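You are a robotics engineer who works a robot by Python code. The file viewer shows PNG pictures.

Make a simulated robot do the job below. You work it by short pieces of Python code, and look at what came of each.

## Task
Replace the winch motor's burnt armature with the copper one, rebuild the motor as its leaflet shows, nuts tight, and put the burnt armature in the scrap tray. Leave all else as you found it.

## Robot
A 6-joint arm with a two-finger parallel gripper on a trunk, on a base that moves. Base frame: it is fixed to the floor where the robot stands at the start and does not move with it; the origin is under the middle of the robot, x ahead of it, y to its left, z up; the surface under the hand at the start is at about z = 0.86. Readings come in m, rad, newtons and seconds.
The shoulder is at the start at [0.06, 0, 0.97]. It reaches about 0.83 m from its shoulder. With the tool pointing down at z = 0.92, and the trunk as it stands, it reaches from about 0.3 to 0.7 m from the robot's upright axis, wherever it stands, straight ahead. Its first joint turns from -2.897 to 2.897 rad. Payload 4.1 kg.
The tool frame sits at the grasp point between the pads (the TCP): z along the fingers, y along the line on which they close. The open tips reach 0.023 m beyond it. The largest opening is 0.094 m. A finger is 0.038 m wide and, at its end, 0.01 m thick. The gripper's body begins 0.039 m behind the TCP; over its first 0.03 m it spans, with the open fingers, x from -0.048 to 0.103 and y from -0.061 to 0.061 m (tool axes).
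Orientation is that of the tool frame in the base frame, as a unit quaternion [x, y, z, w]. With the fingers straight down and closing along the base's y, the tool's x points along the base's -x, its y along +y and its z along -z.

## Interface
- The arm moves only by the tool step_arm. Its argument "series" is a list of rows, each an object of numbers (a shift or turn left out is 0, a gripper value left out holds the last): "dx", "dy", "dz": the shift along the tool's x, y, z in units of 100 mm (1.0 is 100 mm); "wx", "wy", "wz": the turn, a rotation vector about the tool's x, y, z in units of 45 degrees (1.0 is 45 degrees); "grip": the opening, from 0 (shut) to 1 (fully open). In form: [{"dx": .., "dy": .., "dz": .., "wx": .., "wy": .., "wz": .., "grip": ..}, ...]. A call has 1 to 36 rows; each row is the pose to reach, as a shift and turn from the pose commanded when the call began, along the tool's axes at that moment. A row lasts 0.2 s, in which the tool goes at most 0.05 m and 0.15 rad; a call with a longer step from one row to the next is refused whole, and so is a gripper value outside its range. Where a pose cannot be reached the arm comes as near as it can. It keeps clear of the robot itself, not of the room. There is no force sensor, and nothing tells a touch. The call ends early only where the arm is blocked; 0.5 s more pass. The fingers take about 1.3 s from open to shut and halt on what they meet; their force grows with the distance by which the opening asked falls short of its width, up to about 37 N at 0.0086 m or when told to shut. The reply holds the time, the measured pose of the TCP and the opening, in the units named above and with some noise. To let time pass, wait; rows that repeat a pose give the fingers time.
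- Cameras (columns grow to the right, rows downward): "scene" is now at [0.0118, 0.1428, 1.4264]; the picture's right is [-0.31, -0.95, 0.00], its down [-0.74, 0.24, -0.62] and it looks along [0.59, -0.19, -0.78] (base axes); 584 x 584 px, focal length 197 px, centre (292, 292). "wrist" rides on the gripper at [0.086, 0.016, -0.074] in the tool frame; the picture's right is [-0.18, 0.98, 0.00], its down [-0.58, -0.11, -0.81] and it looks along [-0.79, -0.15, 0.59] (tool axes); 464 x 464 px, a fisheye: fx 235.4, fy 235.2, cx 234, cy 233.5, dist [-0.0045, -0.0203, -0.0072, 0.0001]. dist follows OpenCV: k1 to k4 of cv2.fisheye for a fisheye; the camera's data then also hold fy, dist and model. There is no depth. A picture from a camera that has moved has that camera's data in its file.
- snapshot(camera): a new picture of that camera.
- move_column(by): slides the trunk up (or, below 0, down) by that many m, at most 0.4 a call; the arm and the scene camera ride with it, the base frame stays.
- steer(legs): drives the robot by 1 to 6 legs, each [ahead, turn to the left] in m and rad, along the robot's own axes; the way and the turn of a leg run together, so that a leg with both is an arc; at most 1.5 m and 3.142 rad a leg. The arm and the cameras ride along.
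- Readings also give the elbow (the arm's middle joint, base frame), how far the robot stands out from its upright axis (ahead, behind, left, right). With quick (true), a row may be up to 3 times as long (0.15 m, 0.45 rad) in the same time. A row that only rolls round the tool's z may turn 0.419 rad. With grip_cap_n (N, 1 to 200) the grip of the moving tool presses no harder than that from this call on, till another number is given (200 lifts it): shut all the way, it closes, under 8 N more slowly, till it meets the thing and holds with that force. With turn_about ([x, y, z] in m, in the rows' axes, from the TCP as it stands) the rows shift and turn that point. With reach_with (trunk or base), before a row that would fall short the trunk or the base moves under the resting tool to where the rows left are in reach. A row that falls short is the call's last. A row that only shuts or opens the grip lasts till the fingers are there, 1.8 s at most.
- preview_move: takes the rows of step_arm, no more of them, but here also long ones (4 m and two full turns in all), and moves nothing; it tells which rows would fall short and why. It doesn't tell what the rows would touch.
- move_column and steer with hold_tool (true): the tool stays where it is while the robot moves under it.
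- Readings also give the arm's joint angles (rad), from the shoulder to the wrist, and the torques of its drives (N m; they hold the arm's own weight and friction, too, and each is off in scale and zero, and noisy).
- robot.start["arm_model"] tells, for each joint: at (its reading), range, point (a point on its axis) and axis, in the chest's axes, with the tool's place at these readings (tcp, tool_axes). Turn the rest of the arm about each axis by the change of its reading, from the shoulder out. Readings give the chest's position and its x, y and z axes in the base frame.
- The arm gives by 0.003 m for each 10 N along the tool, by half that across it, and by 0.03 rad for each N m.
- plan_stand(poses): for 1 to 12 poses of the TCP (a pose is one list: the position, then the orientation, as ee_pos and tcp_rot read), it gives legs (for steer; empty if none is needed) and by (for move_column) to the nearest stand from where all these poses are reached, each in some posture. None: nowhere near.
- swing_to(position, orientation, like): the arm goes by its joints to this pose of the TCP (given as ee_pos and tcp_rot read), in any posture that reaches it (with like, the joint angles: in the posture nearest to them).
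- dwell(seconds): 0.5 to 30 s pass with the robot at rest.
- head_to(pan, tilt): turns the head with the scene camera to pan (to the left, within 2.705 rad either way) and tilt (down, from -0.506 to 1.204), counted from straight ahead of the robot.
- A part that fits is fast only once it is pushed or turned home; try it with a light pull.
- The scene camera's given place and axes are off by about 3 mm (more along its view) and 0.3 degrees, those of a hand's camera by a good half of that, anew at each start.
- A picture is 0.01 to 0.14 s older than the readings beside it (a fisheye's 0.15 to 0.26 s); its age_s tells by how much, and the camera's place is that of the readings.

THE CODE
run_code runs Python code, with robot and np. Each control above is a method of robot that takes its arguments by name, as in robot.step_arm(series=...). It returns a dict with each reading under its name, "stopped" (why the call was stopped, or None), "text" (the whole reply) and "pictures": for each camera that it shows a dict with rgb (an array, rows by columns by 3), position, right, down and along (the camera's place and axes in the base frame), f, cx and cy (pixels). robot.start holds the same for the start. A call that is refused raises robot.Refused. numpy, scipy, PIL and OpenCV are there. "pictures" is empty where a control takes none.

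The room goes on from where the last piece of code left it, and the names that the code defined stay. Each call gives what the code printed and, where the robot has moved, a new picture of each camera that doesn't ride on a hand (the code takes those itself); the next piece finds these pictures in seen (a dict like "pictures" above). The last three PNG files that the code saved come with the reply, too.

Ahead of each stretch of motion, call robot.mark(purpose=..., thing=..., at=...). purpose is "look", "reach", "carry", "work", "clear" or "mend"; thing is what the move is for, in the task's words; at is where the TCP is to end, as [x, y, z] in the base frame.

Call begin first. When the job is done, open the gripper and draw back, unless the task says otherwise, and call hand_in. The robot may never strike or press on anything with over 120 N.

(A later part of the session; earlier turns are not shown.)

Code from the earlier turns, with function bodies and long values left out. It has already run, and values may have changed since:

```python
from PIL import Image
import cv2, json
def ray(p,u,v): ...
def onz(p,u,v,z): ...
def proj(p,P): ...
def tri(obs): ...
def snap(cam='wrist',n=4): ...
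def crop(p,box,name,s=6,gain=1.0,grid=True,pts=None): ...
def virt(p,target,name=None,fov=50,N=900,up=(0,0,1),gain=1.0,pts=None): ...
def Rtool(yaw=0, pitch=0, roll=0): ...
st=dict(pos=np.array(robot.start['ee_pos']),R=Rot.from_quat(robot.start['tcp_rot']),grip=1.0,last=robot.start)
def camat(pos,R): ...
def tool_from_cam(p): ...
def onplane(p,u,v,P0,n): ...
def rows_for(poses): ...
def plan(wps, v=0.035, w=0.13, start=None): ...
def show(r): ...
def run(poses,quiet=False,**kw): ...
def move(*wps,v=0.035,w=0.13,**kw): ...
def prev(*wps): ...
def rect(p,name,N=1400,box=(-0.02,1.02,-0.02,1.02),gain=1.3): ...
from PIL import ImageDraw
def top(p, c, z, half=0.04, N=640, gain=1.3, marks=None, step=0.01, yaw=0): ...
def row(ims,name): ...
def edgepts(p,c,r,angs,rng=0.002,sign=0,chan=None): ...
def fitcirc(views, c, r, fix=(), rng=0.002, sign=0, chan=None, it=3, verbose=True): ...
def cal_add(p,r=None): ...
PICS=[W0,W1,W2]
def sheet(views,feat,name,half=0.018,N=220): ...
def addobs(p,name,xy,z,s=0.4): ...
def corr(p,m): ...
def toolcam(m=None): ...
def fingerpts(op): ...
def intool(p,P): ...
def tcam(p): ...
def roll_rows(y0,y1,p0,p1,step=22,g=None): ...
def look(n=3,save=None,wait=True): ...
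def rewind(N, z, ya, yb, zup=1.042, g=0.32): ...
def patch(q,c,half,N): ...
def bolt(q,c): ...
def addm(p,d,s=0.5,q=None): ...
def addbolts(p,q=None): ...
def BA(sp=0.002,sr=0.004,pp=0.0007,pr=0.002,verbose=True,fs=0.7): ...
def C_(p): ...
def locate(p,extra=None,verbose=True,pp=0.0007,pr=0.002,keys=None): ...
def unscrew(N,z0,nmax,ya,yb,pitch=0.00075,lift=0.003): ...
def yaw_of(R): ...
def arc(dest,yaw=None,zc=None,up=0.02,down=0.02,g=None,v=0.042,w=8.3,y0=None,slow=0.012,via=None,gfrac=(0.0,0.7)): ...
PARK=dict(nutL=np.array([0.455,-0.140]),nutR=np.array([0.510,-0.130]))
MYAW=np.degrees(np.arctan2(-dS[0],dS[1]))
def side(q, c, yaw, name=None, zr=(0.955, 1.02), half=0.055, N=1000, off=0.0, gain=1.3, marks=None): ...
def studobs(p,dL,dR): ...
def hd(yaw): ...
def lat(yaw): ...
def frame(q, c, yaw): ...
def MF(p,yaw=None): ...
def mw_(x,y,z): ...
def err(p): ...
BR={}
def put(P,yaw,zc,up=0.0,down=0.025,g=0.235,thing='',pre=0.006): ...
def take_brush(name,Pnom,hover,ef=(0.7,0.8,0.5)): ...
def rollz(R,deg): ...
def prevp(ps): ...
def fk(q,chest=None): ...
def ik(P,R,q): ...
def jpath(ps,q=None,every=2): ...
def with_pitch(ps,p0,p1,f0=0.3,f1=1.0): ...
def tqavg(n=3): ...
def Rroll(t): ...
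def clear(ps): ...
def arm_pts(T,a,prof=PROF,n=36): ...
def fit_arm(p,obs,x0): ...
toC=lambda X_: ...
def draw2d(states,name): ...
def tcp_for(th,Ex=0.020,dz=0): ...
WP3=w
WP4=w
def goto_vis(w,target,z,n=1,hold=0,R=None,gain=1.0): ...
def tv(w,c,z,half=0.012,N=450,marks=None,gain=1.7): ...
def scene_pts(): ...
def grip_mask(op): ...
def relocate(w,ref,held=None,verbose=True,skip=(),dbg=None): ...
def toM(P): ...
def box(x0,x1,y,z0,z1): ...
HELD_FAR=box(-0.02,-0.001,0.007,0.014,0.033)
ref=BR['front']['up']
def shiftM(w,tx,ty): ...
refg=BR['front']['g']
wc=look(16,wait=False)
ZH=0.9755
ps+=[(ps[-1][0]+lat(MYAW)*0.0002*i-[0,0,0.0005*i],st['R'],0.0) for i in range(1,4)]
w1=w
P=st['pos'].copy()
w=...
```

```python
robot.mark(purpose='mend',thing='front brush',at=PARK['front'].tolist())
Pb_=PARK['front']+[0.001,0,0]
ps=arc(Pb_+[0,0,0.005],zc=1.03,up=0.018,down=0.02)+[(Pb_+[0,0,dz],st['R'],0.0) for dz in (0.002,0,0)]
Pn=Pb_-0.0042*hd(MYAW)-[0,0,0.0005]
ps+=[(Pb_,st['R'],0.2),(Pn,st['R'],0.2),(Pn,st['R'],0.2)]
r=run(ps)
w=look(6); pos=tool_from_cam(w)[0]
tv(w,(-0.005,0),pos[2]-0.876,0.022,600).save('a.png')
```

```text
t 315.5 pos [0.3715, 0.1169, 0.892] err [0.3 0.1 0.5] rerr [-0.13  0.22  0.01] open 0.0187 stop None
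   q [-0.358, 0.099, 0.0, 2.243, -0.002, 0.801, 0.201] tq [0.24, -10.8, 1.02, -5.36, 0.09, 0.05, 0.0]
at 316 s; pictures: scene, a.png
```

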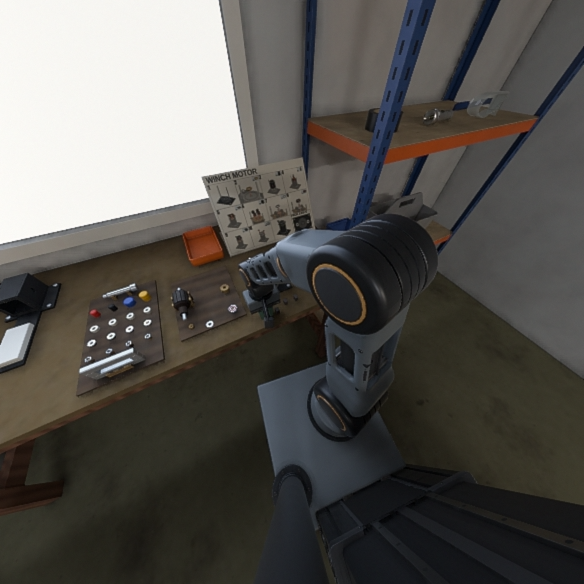

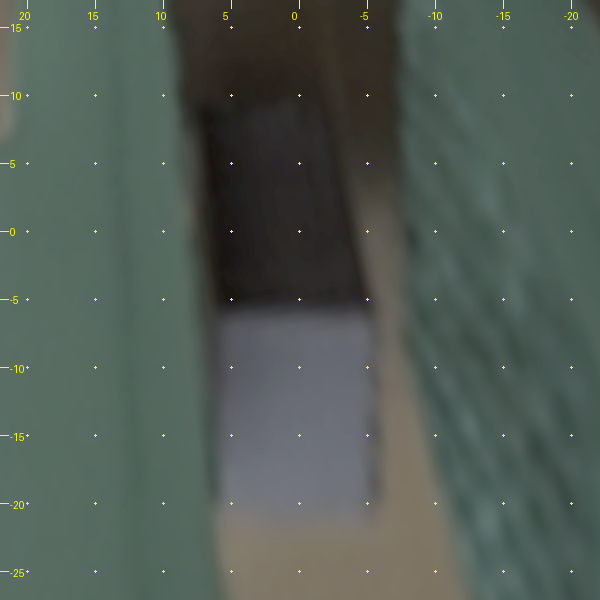

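```python
HELD_FAR=box(-0.024,-0.003,0.007,0.014,0.033)
r=run([(st['pos'],st['R'],0.0)])
robot.mark(purpose='carry',thing='front brush',at=mw_(-0.0338,0.0005,1.0).tolist())
Pt=mw_(-0.0338,0.0005,1.0185)-np.array([0.0002,-0.001,0])
r=run(arc(Pt,zc=1.035,up=0.012,down=0.004))
w=look(10); locate(w,verbose=False); relocate(w,ref,HELD_FAR); BR['front']['in']=[w]
row([tv(w,(-0.005,0),0.0157,0.018,600,gain=2.2),top(MF(w),(-0.02,0),ZH,0.018,600,gain=1.8,step=0.005)],'a.png')
```

```text
t 316.8 pos [0.3718, 0.117, 0.8921] err [0.6 0.2 0.6] rerr [-0.13  0.22  0.01] open 0.0106 stop None
   q [-0.358, 0.101, 0.0, 2.241, -0.002, 0.801, 0.201] tq [-0.03, -10.47, 0.92, -5.45, 0.09, 0.13, 0.01]
t 319.0 pos [0.466, 0.0728, 1.02] err [2.4 0.5 1.5] rerr [-0.13  0.22  0.01] open 0.0106 stop None
   q [-0.178, 0.147, 0.0, 1.761, -0.002, 1.236, 0.021] tq [-0.33, -13.09, 0.94, -6.66, 0.09, 0.09, 0.07]
matched 17 med res 0.36 pos(motor) [ -32.94    1.51 1019.13] vis-cmd [0.9 0.1 0.6] [0.09 0.16 0.09]
   plate features [('earL', [-0.3, -0.5])]
at 320 s; pictures: scene, a.png
```

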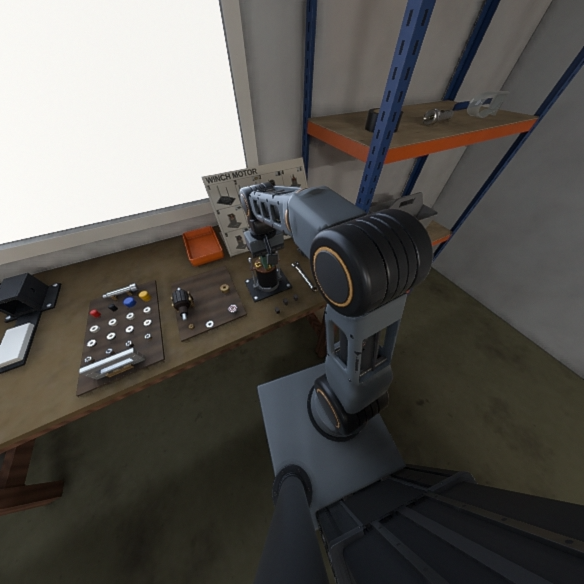

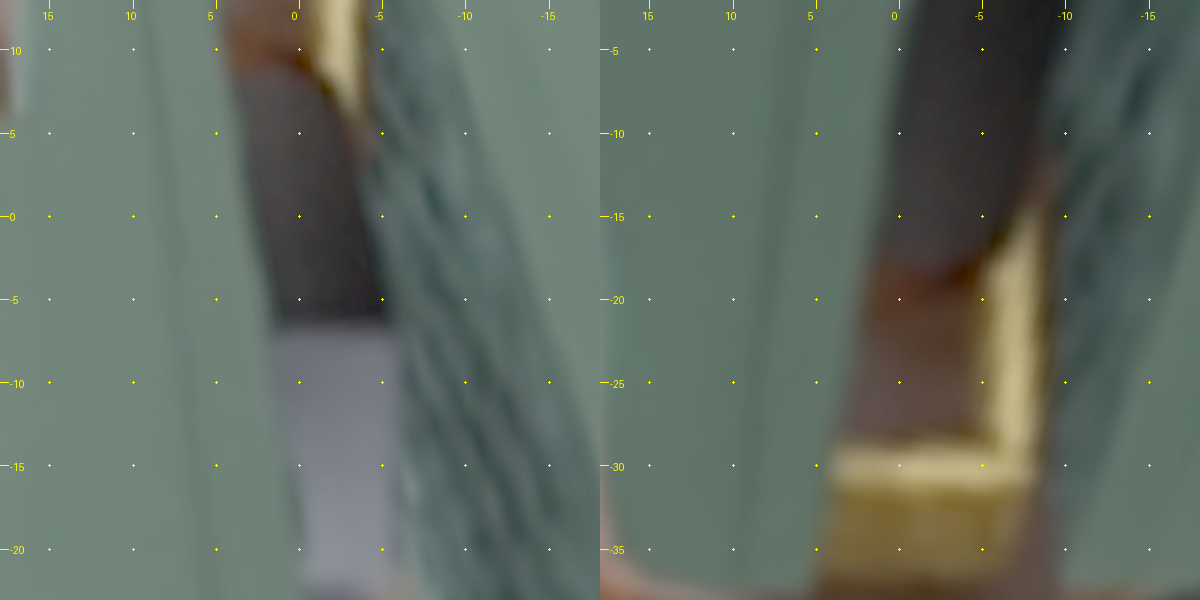

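```python
d=shiftM(w,-34.7,0.6); P=st['pos']+d
r=move(dict(p=P,hold=1),dict(p=[P[0],P[1],1.0080],v=0.003))
w=look(10); locate(w,verbose=False); relocate(w,ref,HELD_FAR); BR['front']['in'].append(w); show(st['last'])
row([tv(w,(-0.006,-0.002),w['vis'][0][2]-ZH,0.01,500,gain=2.4),tv(w,(-0.005,0),0.0157,0.018,500,gain=2.2)],'a.png')
```

```text
t 321.2 pos [0.4622, 0.0709, 1.0086] err [ 0.2 -0.2  0.6] rerr [-0.13  0.22  0.01] open 0.0106 stop None
   q [-0.175, 0.148, 0.0, 1.791, -0.002, 1.203, 0.017] tq [-0.43, -12.22, 1.15, -7.02, 0.04, 0.22, 0.07]
matched 15 med res 0.46 pos(motor) [ -35.06    0.2  1008.47] vis-cmd [ 0.6 -0.3  0.5] [0.05 0.14 0.09]
   plate features [('earL', [-0.5, -0.4])]
t 321.7 pos [0.4622, 0.071, 1.0085] err [ 0.2 -0.1  0.5] rerr [-0.13  0.22  0.01] open 0.0106 stop None
   q [-0.175, 0.148, 0.0, 1.791, -0.002, 1.203, 0.017] tq [-0.09, -12.48, 1.02, -6.84, 0.09, 0.1, 0.03]
at 322 s; pictures: scene, a.png
```

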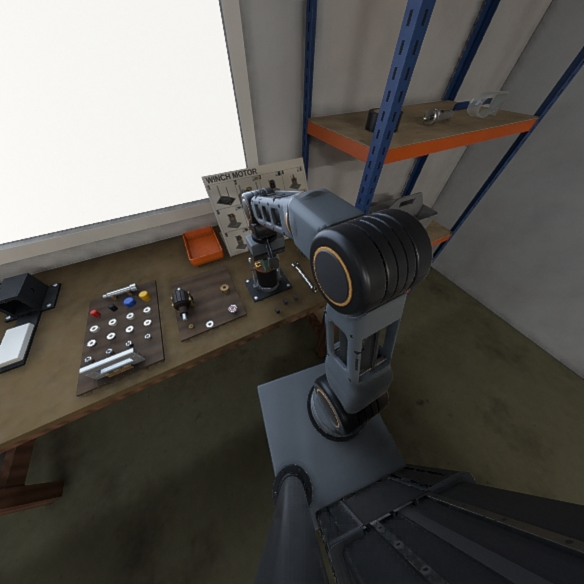

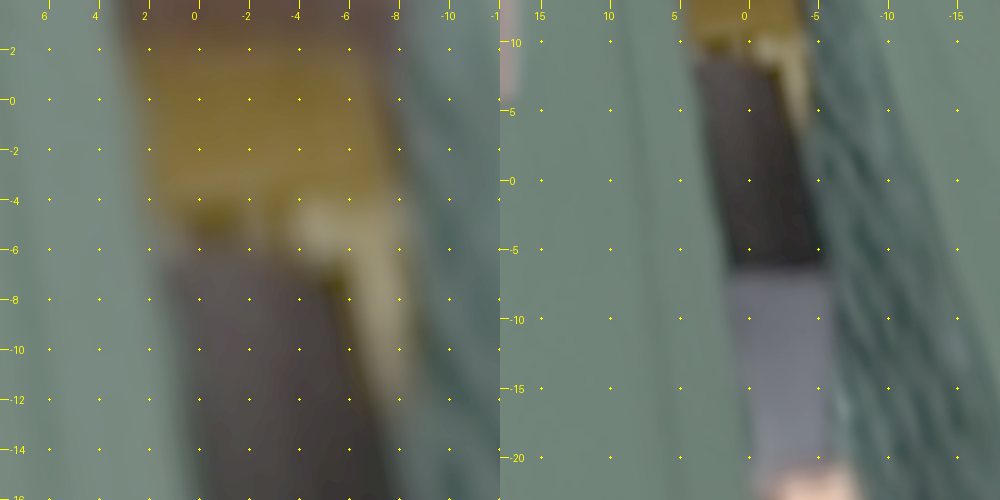

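```python
def seat(w,tx,ty,ref,refg,held,zseat,zprobe):
    d=shiftM(w,tx,ty); P=st['pos']+d
    r=move(dict(p=P),dict(p=[P[0],P[1],zprobe],v=0.0015),quiet=True)
    w=look(6); locate(w,verbose=False); relocate(w,ref,held); show(st['last']); ok=w['vis'][0][2]-st['pos'][2]<0.0016
    if ok:
        r=move(dict(p=[P[0],P[1],zseat],v=0.002),quiet=True)
        w=look(6); locate(w,verbose=False); relocate(w,refg,held); show(st['last'])
    return w,ok
w,ok=seat(w,-34.6,0.55,ref,refg,HELD_FAR,0.9995,1.004); print(ok)
row([tv(w,(-0.006,-0.002),w['vis'][0][2]-ZH,0.01,500,gain=2.4),top(MF(w),(-0.02,0),0.9847,0.022,500,gain=1.8,step=0.005)],'a.png')
```

```text
matched 16 med res 0.35 pos(motor) [ -34.51    0.07 1006.95] vis-cmd [ 0.8 -0.8  3. ] [ 0.09 -0.03  0.06]
   plate features [('earL', [-0.4, -0.7])]
t 323.1 pos [0.4636, 0.0718, 1.0068] err [1.2 0.3 2.8] rerr [-0.11 -0.12  0.12] open 0.0106 stop None
   q [-0.175, 0.152, 0.0, 1.794, -0.002, 1.196, 0.017] tq [-0.05, -9.53, 0.94, -4.62, 0.11, 0.05, 0.02]
False
at 323 s; pictures: scene, a.png
```

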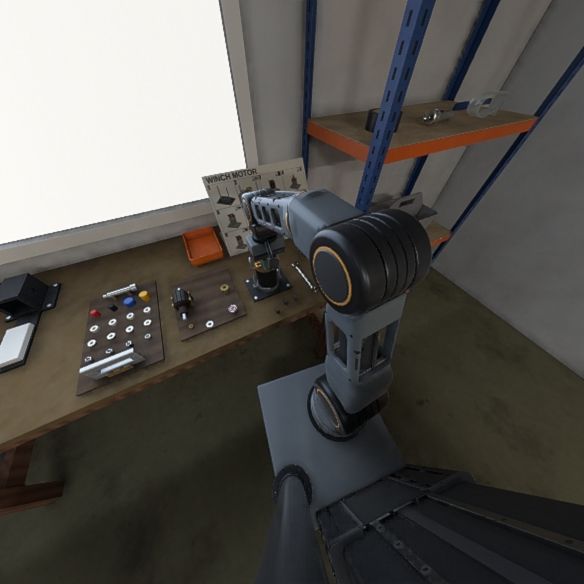

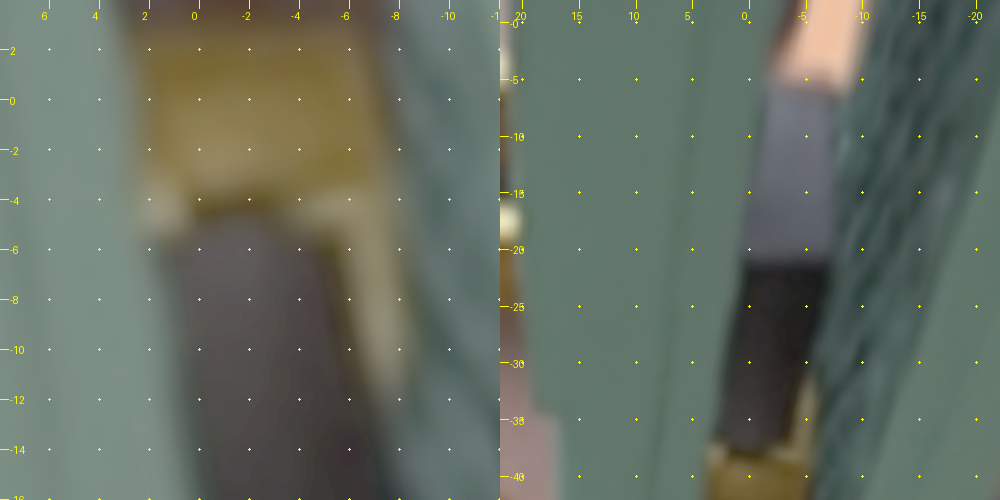

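```python
def slide(vec,zc,n=6,back=0.35,sink=0.0015):
    P=st['pos'].copy(); P[2]=zc; vec=np.array(vec)
    ps=[(P+vec*i/n,st['R'],0.0) for i in range(0,n+1)]
    ps+=[(ps[-1][0]-vec*back*i/2-[0,0,sink*i/2],st['R'],0.0) for i in (1,2)]
    return run(ps,quiet=True)
r=slide(0.0014*lat(MYAW)+0.0003*hd(MYAW),1.0052)
w=look(8); locate(w,verbose=False); relocate(w,ref,HELD_FAR); show(st['last']); P=st['pos'].copy()
ok=w['vis'][0][2]-st['pos'][2]<0.0016
if ok:
    r=move(dict(p=[P[0],P[1],0.9995],v=0.002),quiet=True)
    w=look(8); locate(w,verbose=False); relocate(w,refg,HELD_FAR); show(st['last'])
def luma(w):
    q=dict(w); q['rgb']=np.repeat(cv2.cvtColor(w['rgb'],cv2.COLOR_RGB2GRAY)[...,None],3,2); return q
row([tv(luma(w),(-0.006,-0.002),w['vis'][0][2]-ZH,0.01,500,gain=2.0),top(MF(w),(-0.02,0),0.9847,0.022,500,gain=1.8,step=0.005)],'a.png')
```

```text
matched 15 med res 0.45 pos(motor) [ -34.55    0.81 1007.07] vis-cmd [ 0.5 -1.   3.4] [ 0.12 -0.09  0.07]
   plate features [('earL', [-0.5, -0.6])]
t 325.6 pos [0.4643, 0.0726, 1.0065] err [1.8 0.2 2.8] rerr [-0.11 -0.12  0.12] open 0.0106 stop None
   q [-0.176, 0.152, 0.0, 1.792, -0.002, 1.196, 0.019] tq [-0.11, -9.51, 1.05, -4.58, 0.11, 0.04, 0.01]
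at 326 s; pictures: scene, a.png
```

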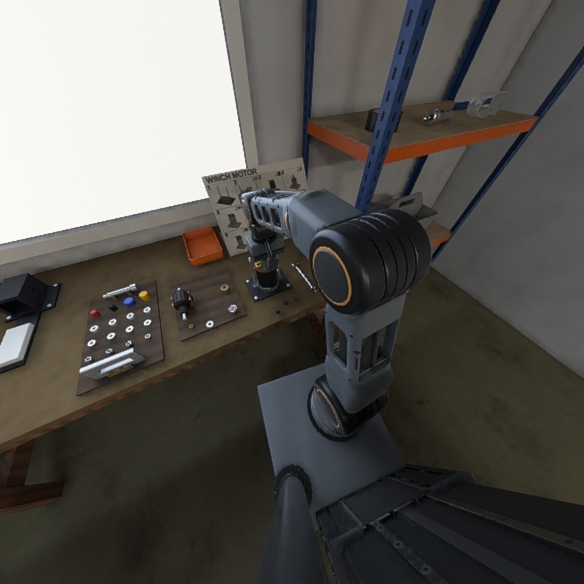

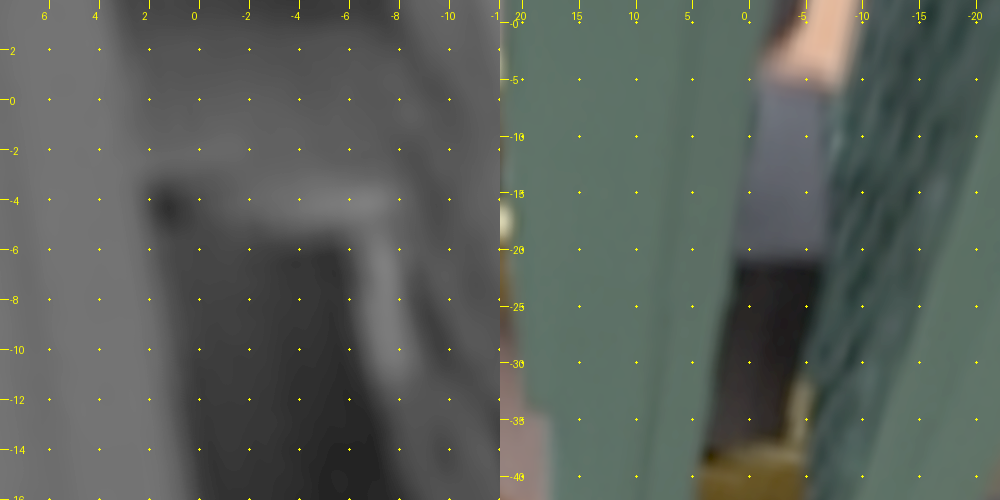

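```python
import matplotlib; matplotlib.use('Agg'); import matplotlib.pyplot as plt
wnow=look(24,wait=False); wnow['E']=w['E']; wnow['vis']=w['vis']
def prof(w,p0,p1,width=(0,0,0),n=200):
    tc=tcam(w); Y=cv2.cvtColor(w['rgb'].astype(np.float32),cv2.COLOR_RGB2GRAY); t=np.linspace(0,1,n)[:,None]; o=[]
    for k in np.linspace(-1,1,5):
        m=proj(tc,np.array(p0)+(np.array(p1)-p0)*t+k*np.array(width)).astype(np.float32); o.append(cv2.remap(Y,m[None,:,0],m[None,:,1],cv2.INTER_CUBIC)[0])
    return np.mean(o,0)
fig,ax=plt.subplots(3,1,figsize=(12,11))
xs=np.linspace(-26,6,200)
for nm,x in (('ref up',ref),('hover',BR['front']['in'][0]),('now',wnow)):
    ax[0].plot(xs,prof(x,[-0.026,-0.002,0.0155],[0.006,-0.0015,0.0155],(0,0.0008,0)),label=nm)
xs=np.linspace(-14,10,200)
for nm,x,z in (('ref up',ref,0.0315),('hover',BR['front']['in'][0],0.0315),('now',wnow,0.0315),('ref g (rim plane)',refg,refg['vis'][0][2]-ZH)):
    ax[1].plot(xs,prof(x,[-0.014,-0.003,z],[0.010,-0.003,z],(0,0.0008,0)),label=nm)
ys=np.linspace(2,-12,200)
for nm,x,xx,z in (('ref up rim',ref,-0.005,ref['vis'][0][2]-ZH),('now rim',wnow,-0.008,0.0315),('now top',wnow,-0.010,0.0155),('ref top',ref,-0.005,0.0155)):
    ax[2].plot(ys,prof(x,[xx,0.002,z],[xx,-0.012,z],(0.001,0,0)),label=nm)
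for a_ in ax: a_.legend(); a_.grid(); a_.xaxis.set_major_locator(plt.MultipleLocator(1))
plt.tight_layout(); plt.savefig('a.png',dpi=90); plt.close()
crop(wnow,(205,150,270,235),'b.png',12,2.2)
```

```text
Traceback (most recent call last):
  File "code92", line 2, in <module>
    import matplotlib; matplotlib.use('Agg'); import matplotlib.pyplot as plt
    ^^^^^^^^^^^^^^^^^
ModuleNotFoundError: No module named 'matplotlib'
at 326 s; pictures: none, as the robot has not moved
```

```python
wnow=look(24,wait=False); wnow['E']=w['E']; wnow['vis']=w['vis']
def prof(w,p0,p1,width=(0,0,0),n=200):
    tc=tcam(w); Y=cv2.cvtColor(w['rgb'].astype(np.float32),cv2.COLOR_RGB2GRAY); t=np.linspace(0,1,n)[:,None]; o=[]
    for k in np.linspace(-1,1,5):
        m=proj(tc,np.array(p0)+(np.array(p1)-p0)*t+k*np.array(width)).astype(np.float32); o.append(cv2.remap(Y,m[None,:,0],m[None,:,1],cv2.INTER_CUBIC)[0])
    return np.mean(o,0)
def plot(xs,curves,W=1200,H=330):
    im=Image.new('RGB',(W,H),'white'); d=ImageDraw.Draw(im); mx=max(c.max() for n_,c in curves)*1.05
    X_=lambda x:(x-xs.min())/(xs.max()-xs.min())*(W-20)+10
    for x in range(int(np.ceil(xs.min())),int(xs.max())+1): d.line([(X_(x),0),(X_(x),H-15)],fill=(220,220,220)); d.text((X_(x)-6,H-13),str(x),fill='black')
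    for i,((n_,c),col) in enumerate(zip(curves,['red','blue','green','orange','purple'])):
        d.line([(X_(x),(H-15)*(1-v/mx)) for x,v in zip(xs,c)],fill=col,width=2); d.text((15+i*150,3),n_,fill=col)
    return im
def col(ims,name):
    o=Image.new('RGB',(max(i.width for i in ims),sum(i.height for i in ims)));y=0
    for i in ims:o.paste(i,(0,y));y+=i.height
    o.save(name)
hov=BR['front']['in'][0]
p1=plot(np.linspace(-26,6,200),[(nm,prof(x,[-0.026,-0.003,0.0155],[0.006,-0.0015,0.0155],(0,0.0008,0))) for nm,x in (('ref up',ref),('hover',hov),('now',wnow))])
p2=plot(np.linspace(-14,10,200),[(nm,prof(x,[-0.014,-0.003,z],[0.010,-0.003,z],(0,0.0008,0))) for nm,x,z in (('ref up',ref,0.0315),('hover',hov,0.0315),('now',wnow,0.0315),('ref g (rim plane)',refg,refg['vis'][0][2]-ZH))])
p3=plot(np.linspace(2,-12,200),[(nm,prof(x,[xx,0.002,z],[xx,-0.012,z],(0.001,0,0))) for nm,x,xx,z in (('ref up rim',ref,-0.005,ref['vis'][0][2]-ZH),('now rim',wnow,-0.007,0.0315),('now top',wnow,-0.010,0.0155),('ref top',ref,-0.005,0.0155))])
col([p1,p2,p3],'a.png')
crop(wnow,(205,150,270,235),'b.png',12,2.2)
```

```text
at 326 s; pictures: a.png, b.png
```

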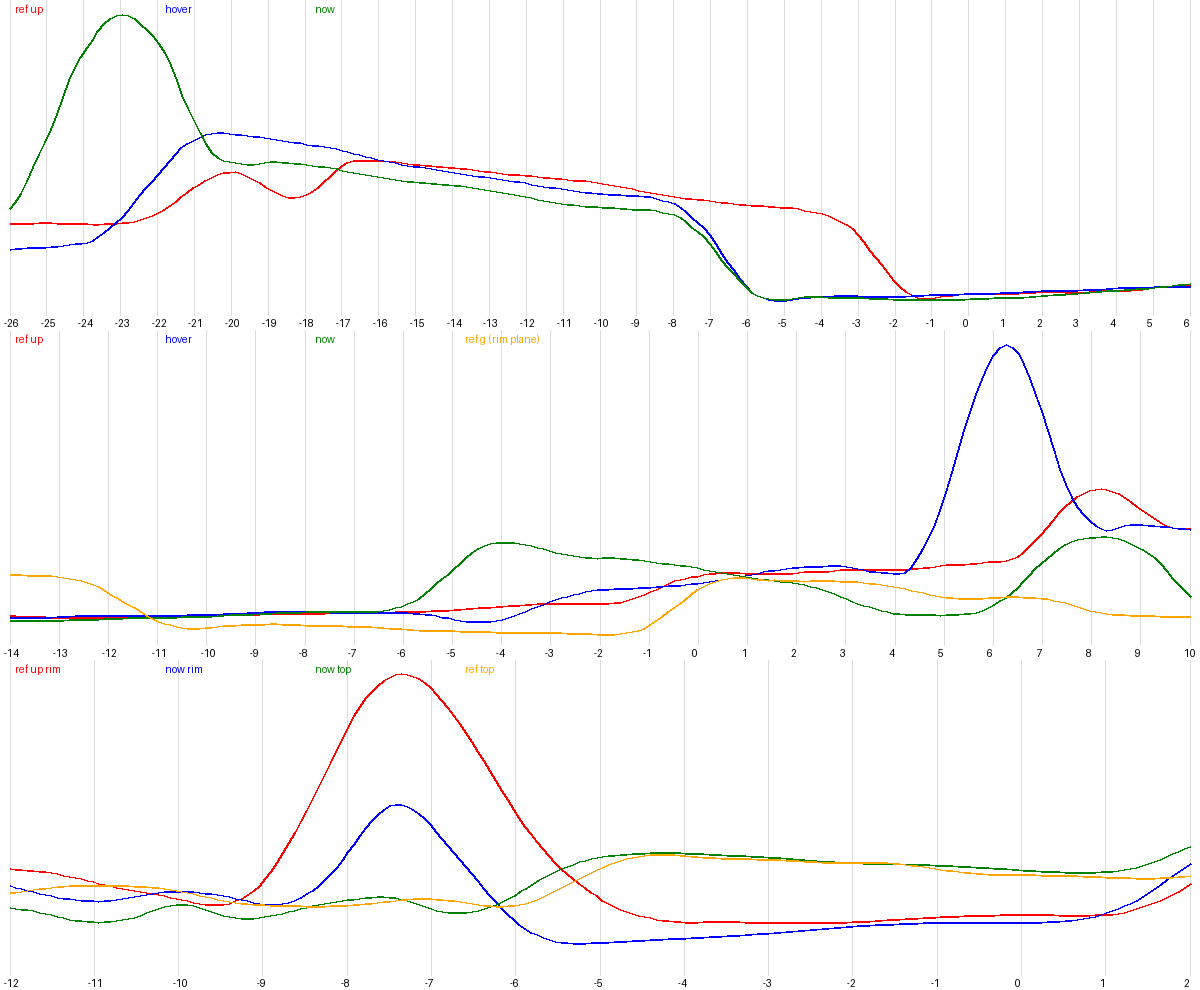

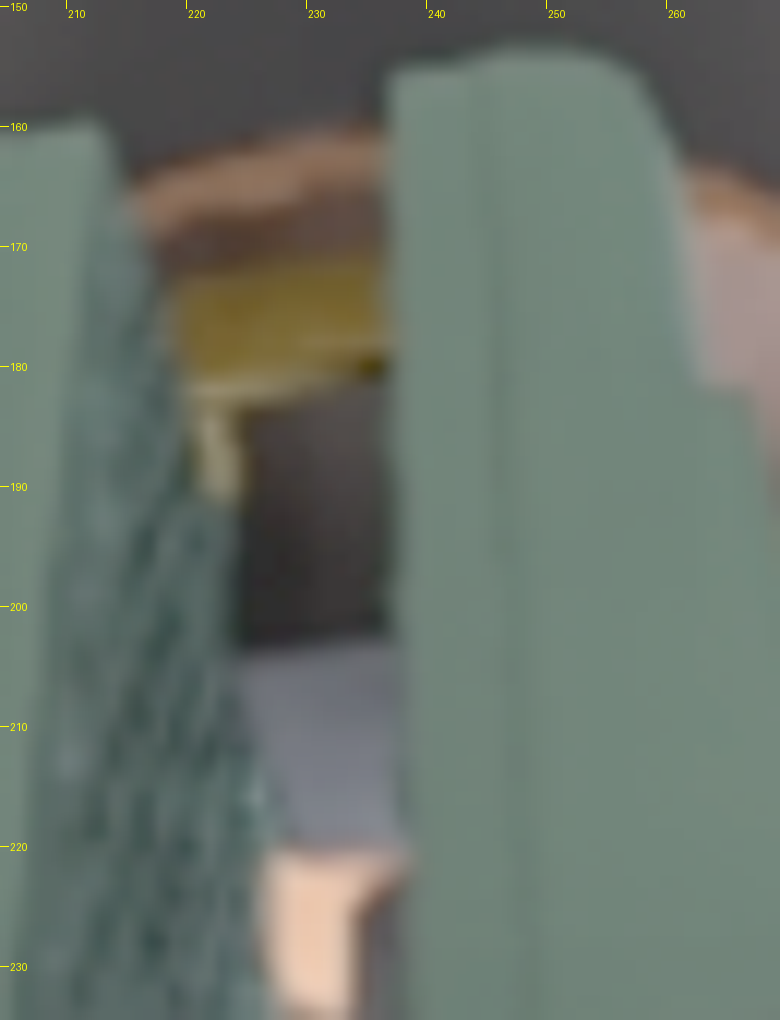

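```python
ys=np.linspace(-12,12,200)
cur=[(nm,prof(x,[xx,-0.012,z],[xx,0.012,z],(0.003,0,0))) for nm,x,xx,z in (('WP3 near',WP3,0.022,0.0178),('WP3 far',WP3,-0.022,0.0178),('WP4 near',WP4,0.022,0.0178),('WP4 far',WP4,-0.022,0.0178))]
p1=plot(ys,cur)
xs=np.linspace(-12,12,200)
p2=plot(xs,[(nm,prof(x,[-0.012,yy,z],[0.012,yy,z],(0,0.003,0))) for nm,x,yy,z in (('WP3 L',WP3,0.022,0.0178),('WP3 R',WP3,-0.022,0.0178))])
hb=BR['front']['h2']; zt=hb['vis'][0][2]-0.876
p3=plot(ys,[('brush free',prof(hb,[-0.011,-0.012,zt],[-0.011,0.012,zt],(0.003,0,0))),('brush after put',prof(BR['front']['put'][1],[-0.011,-0.012,0.016],[-0.011,0.012,0.016],(0.003,0,0)))])
col([p1,p2,p3],'a.png')
```

```text
at 326 s; pictures: a.png
```

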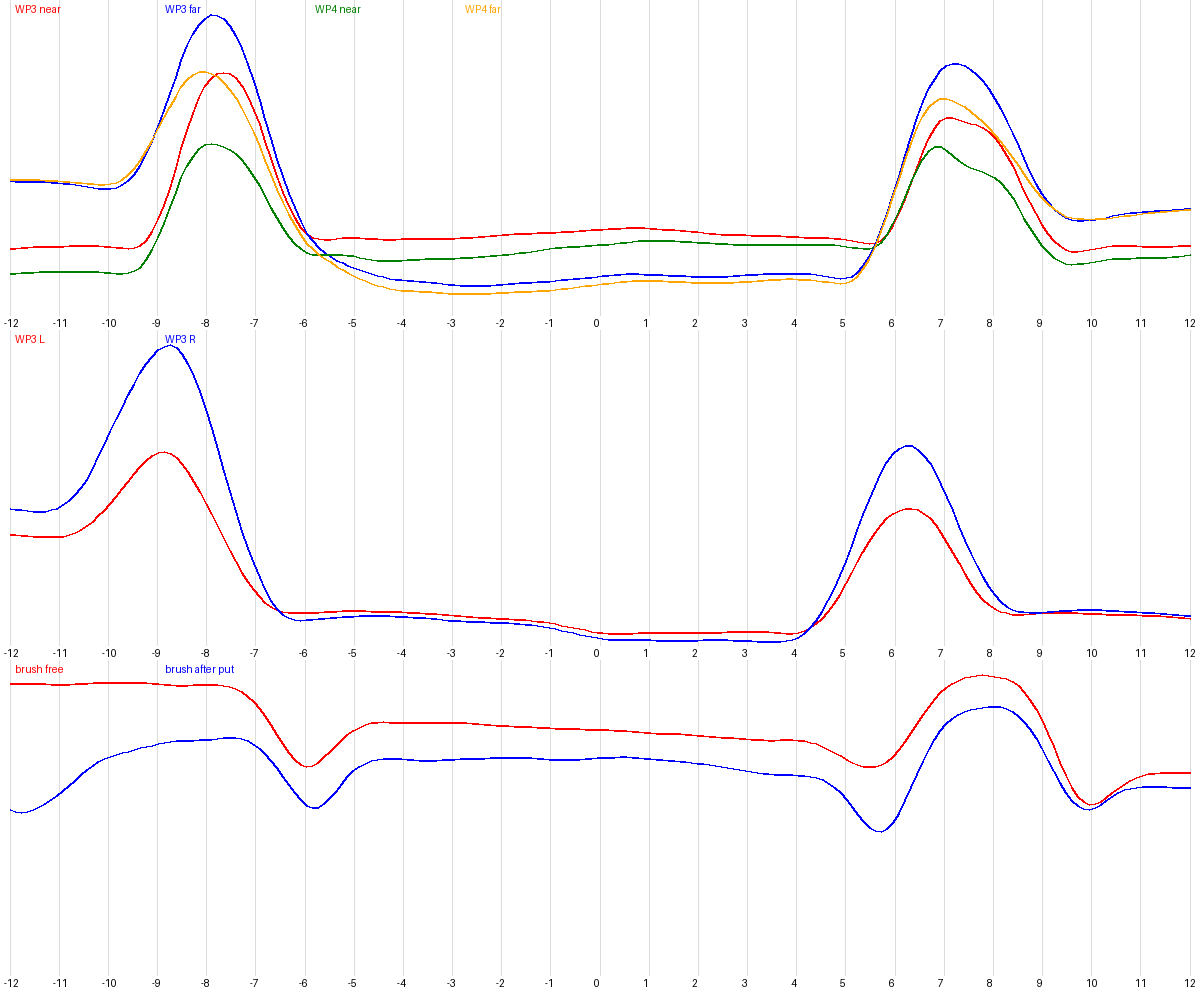

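```python
wn=look(6,save='a.png',wait=False)
print(HELD_FAR)
```

```text
[[-0.024, 0.007, 0.014], [-0.024, 0.007, 0.033], [-0.024, -0.007, 0.014], [-0.024, -0.007, 0.033], [-0.003, 0.007, 0.014], [-0.003, 0.007, 0.033], [-0.003, -0.007, 0.014], [-0.003, -0.007, 0.033]]
at 326 s; pictures: a.png
```

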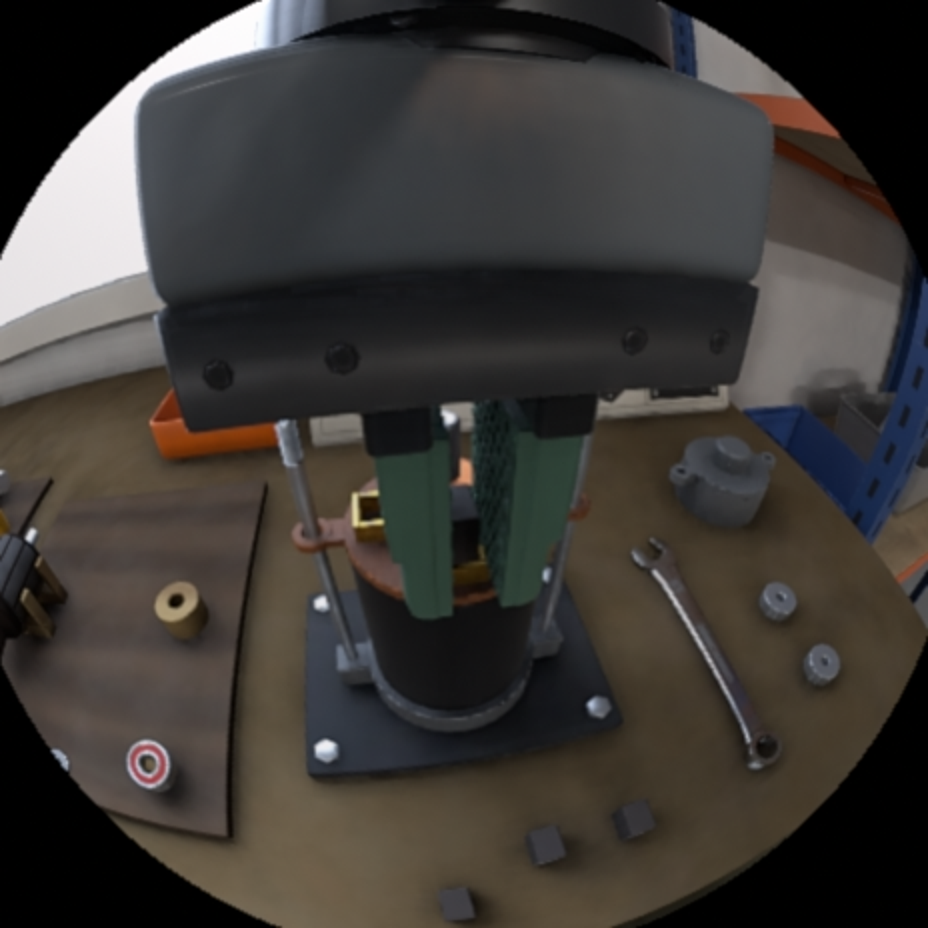

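```python
locate(wn); relocate(wn,ref,HELD_FAR)
def zoom(w,box=(195,215,275,315),s=8,gain=1.8):
    a=w['rgb'][::-1,::-1]; a=np.clip(255*(a/255.)**(1/gain),0,255).astype(np.uint8)
    return Image.fromarray(a).crop(box).resize(((box[2]-box[0])*s,(box[3]-box[1])*s),Image.BICUBIC)
row([zoom(wn),zoom(refg)],'a.png')
row([tv(wn,(-0.008,0),0.0315,0.012,600),tv(refg,(-0.004,0),0.025,0.012,600)],'b.png')
```

```text
located with 3 cost 7.2 pos [ 463.1   71.6 1006.4] vis-cmd [ 0.6 -0.9  2.7] [ 0.03 -0.16 -0.01]
matched 15 med res 0.45 pos(motor) [ -34.55    0.82 1007.07] vis-cmd [ 0.6 -1.   3.4] [ 0.11 -0.09  0.07]
   plate features [('earL', [-0.5, -0.6])]
at 326 s; pictures: a.png, b.png
```

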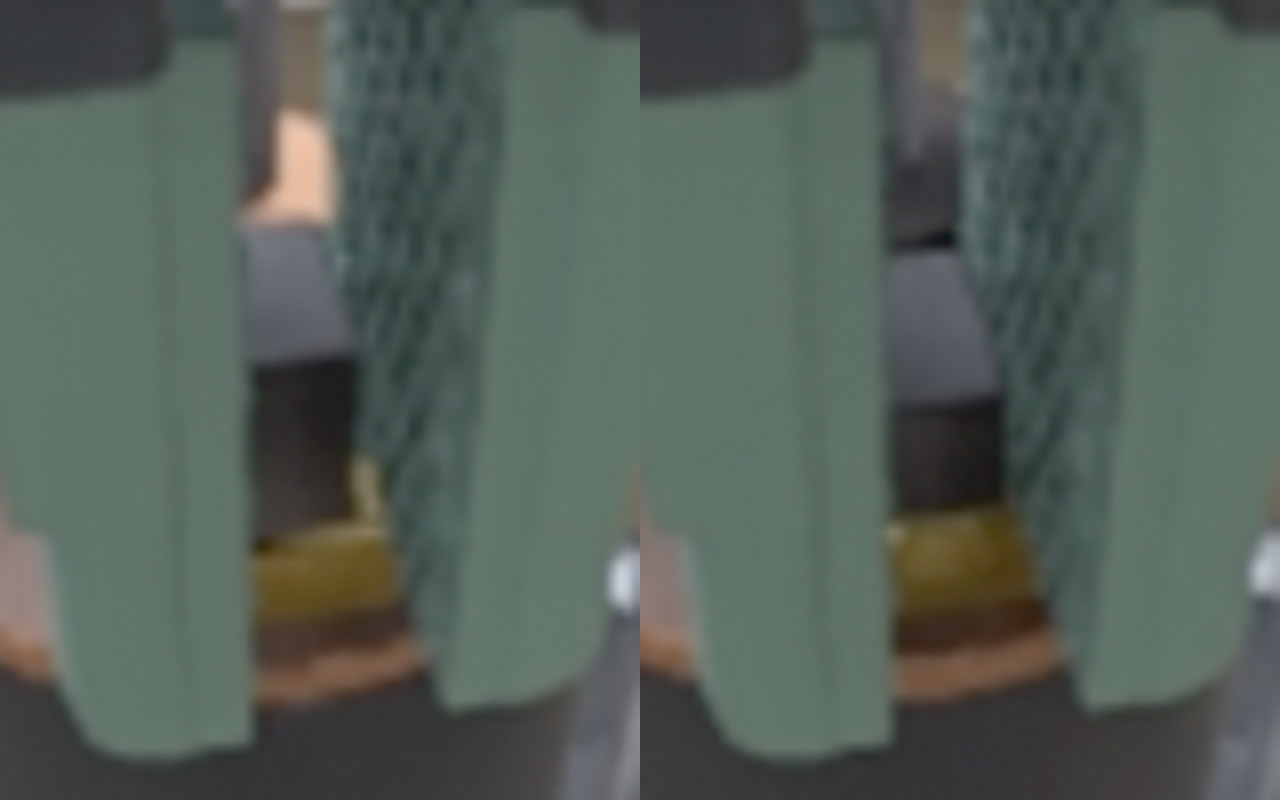

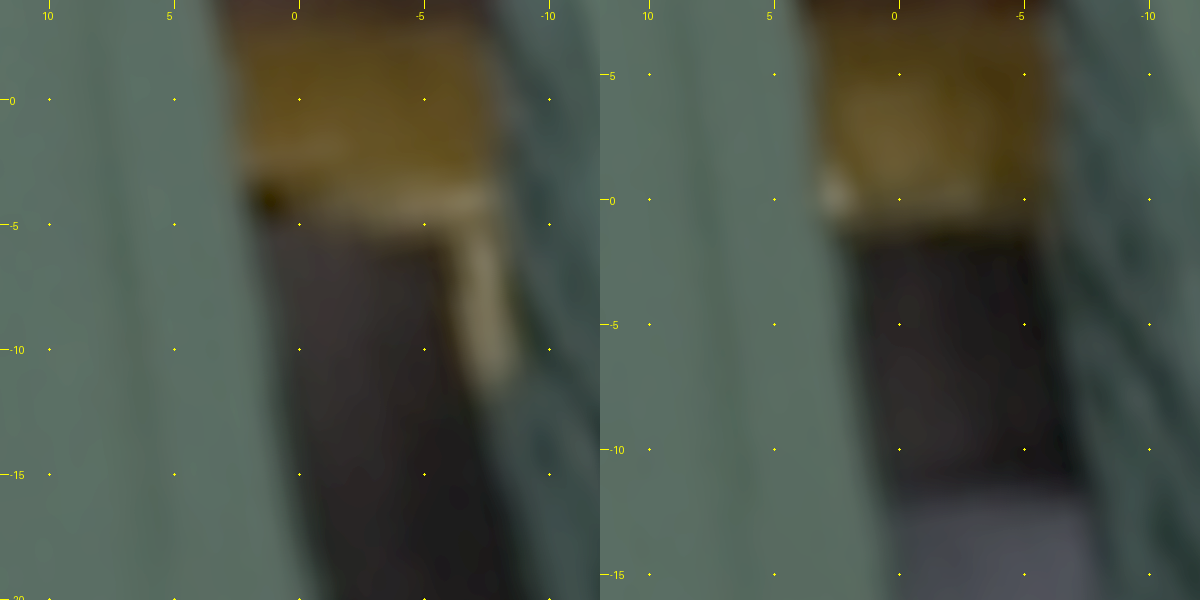

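```python
robot.mark(purpose='mend',thing='front brush',at=mw_(-0.035,0.0013,1.0005).tolist())
d=shiftM(wn,-35.0,1.35); print(d*1000)
P=st['pos']+d
r=move(dict(p=[st['pos'][0],st['pos'][1],1.0075],n=1),dict(p=[P[0],P[1],1.0085],n=2),quiet=True)
w=look(8); locate(w,verbose=False); relocate(w,ref,HELD_FAR); show(st['last'])
zt=w['vis'][0][2]-0.9755
ys=np.linspace(-12,4,200)
def wallprof(w,zt,x=-0.0085): return prof(w,(x,-0.012,zt),(x,0.004,zt),(0.001,0,0))
col([plot(ys,[('now',wallprof(w,zt)),('before',wallprof(wn,wn['vis'][0][2]-0.9755))])],'b.png')
row([tv(w,(-0.008,0),zt,0.012,600),zoom(w)],'a.png')
```

```text
[-0.5273  0.4515  0.    ]
matched 15 med res 0.54 pos(motor) [ -34.95    1.09 1008.71] vis-cmd [ 0.6 -1.2  0.2] [0.11 0.11 0.1 ]
   plate features [('earL', [-0.2, -0.1])]
t 327.0 pos [0.4622, 0.0724, 1.0098] err [ 0.3 -0.5  1.3] rerr [-0.12  0.11  0.01] open 0.0106 stop None
   q [-0.178, 0.148, 0.0, 1.789, -0.002, 1.204, 0.021] tq [0.01, -12.41, 1.1, -6.87, 0.07, 0.08, 0.02]
at 327 s; pictures: scene, b.png, a.png
```

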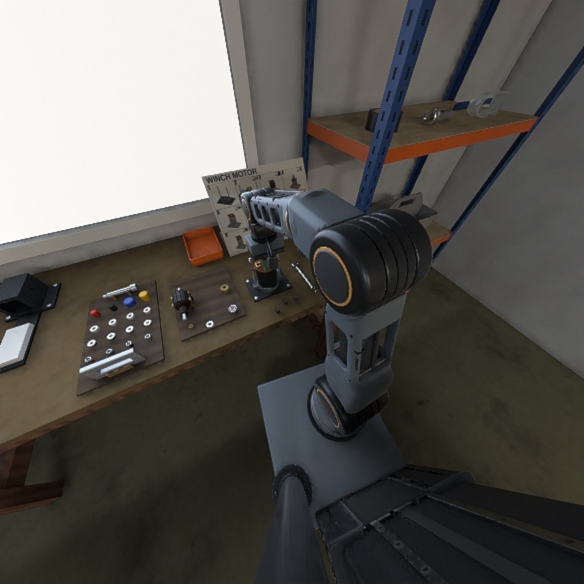

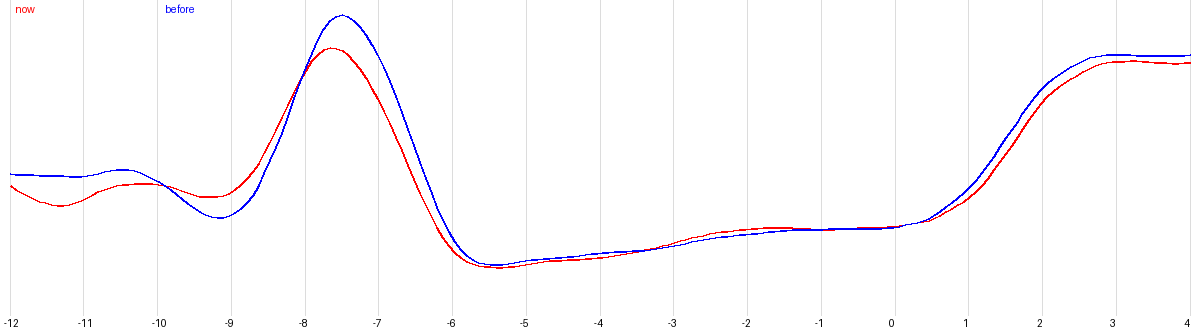

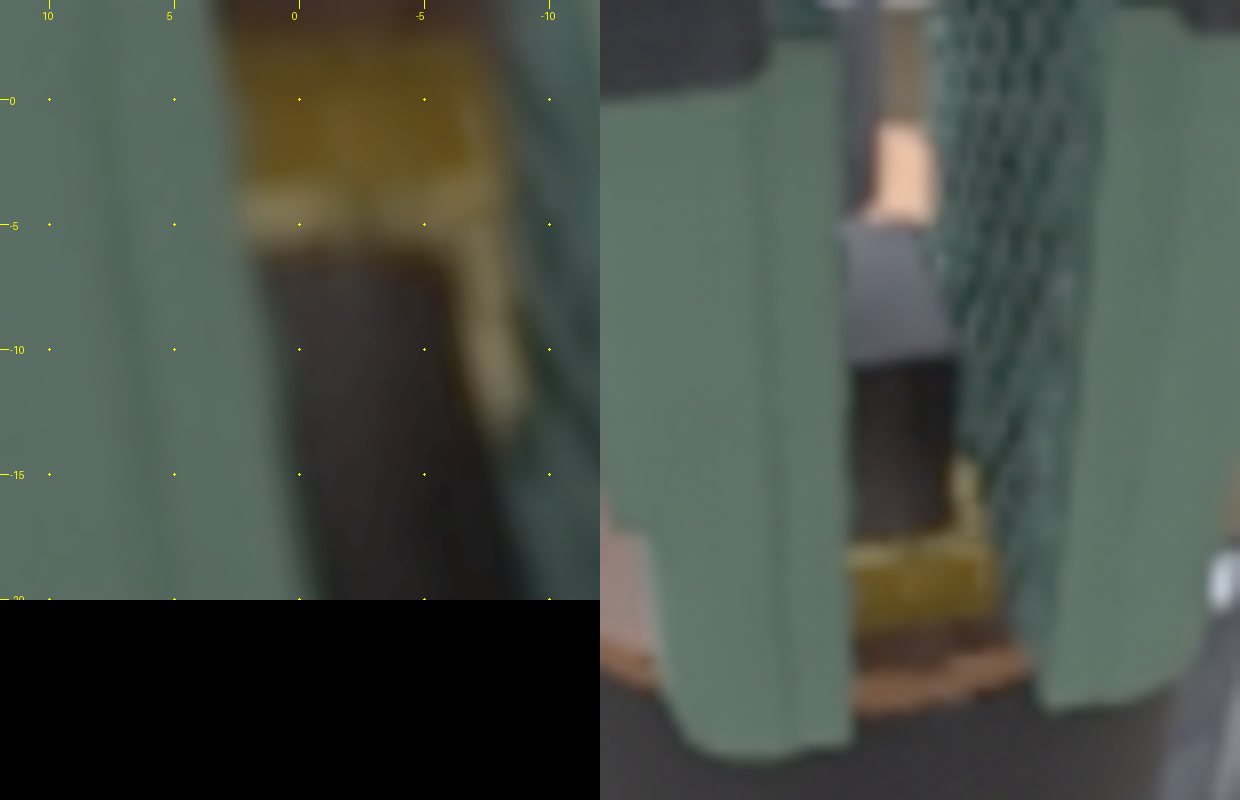

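```python
for i in range(len(PICS)-22,len(PICS)):
    p=PICS[i]; print(i,p['rd']['clock'],np.round(toM(p['cmd'][0])*1000,1),p['open'], np.round(toM(p['vis'][0])*1000,2) if 'vis' in p else '', p['rd']['joint torques'][1], p['rd']['joint torques'][3])
```

```text
83 285.1 [  -0.3    0.7 1045.5] 0.0612 [   0.66   -0.52 1044.56] -14.22 -7.1
84 286.2 [  -1.     2.1 1041.5] 0.0612 [  -0.03    1.15 1041.39] -14.18 -7.11
85 287.8 [  -1.     1.6 1034. ] 0.0612 [   0.31   -0.3  1034.48] -14.69 -7.58
86 290.2 [  -1.1    2.  1005. ] 0.0612 [  -0.28    0.13 1004.28] -14.15 -7.08
87 291.8 [ -1.1   2.  991.5] 0.0612 [ -0.02  -0.37 992.23] -13.69 -6.66
88 294.3 [  -1.2    1.2 1032.3] 0.0709 [  -0.83    0.57 1032.8 ] -13.84 -6.79
89 298.0 [-115.   60.  910.] 0.0224 [-113.67   60.02  910.6 ] -10.46 -5.8
90 302.4 [ -30.6    1.  1017.8] 0.0107 [ -30.58   -0.3  1017.9 ] -13.01 -6.7
91 304.3 [ -29.9    1.8 1008.5] 0.0107 [ -29.9     0.76 1009.14] -12.9 -6.95
92 305.8 [-29.9   1.8 999. ] 0.0107 [ -30.32    0.89 1008.01] -4.11 -0.09
93 305.8 [-29.9   1.8 999. ] 0.0107 [ -30.32    0.89 1008.01] -4.11 -0.09
94 307.4 [ -29.9    1.8 1009.5] 0.0107 [ -29.95    0.86 1009.68] -12.61 -6.64
95 309.0 [ -29.1    1.7 1005. ] 0.0107 [ -28.96    1.28 1008.67] -8.87 -3.79
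96 311.8 [ -29.4    0.9 1005.3] 0.0107 [ -29.13    0.15 1008.74] -9.6 -4.52
97 316.0 [-118.2   59.8  891.5] 0.0187  -10.43 -5.51
98 319.5 [ -33.8    1.5 1018.5] 0.0106 [ -32.94    1.51 1019.13] -12.73 -6.7
99 321.7 [ -35.6    0.6 1008. ] 0.0106 [ -35.06    0.2  1008.47] -12.48 -6.84
100 323.1 [ -35.1    1.  1004. ] 0.0106 [ -34.51    0.07 1006.95] -9.53 -4.62
101 325.6 [ -34.9    1.9 1003.7] 0.0106 [ -34.55    0.81 1007.07] -9.51 -4.58
102 325.6 [ -34.9    1.9 1003.7] 0.0106 [ -34.55    0.81 1007.07] -9.51 -4.58
103 325.6 [ -34.9    1.9 1003.7] 0.0106 [ -34.55    0.82 1007.07] -9.51 -4.58
104 327.0 [ -35.4    2.4 1008.5] 0.0106 [ -34.95    1.09 1008.71] -12.41 -6.87
at 327 s; pictures: none, as the robot has not moved
```

```python
B=(218,232,258,302)
row([zoom(PICS[i],B,s=9,gain=2.2) for i in (98,99,100,103,104)],'a.png')
row([zoom(p,B,s=9,gain=2.2) for p in (refg,ref,PICS[90],PICS[91],PICS[96])],'b.png')
xs=np.linspace(-40,4,300)
def xprof(w,z=0.032,y=-0.002): return prof(w,(-0.040,y-0.005,z),(0.004,y+0.001,z),(0,0.001,0),n=300)
col([plot(xs,[(str(i),xprof(PICS[i])) for i in (98,99,100,103,104)],H=500)],'c.png')
```

```text
at 327 s; pictures: a.png, b.png, c.png
```

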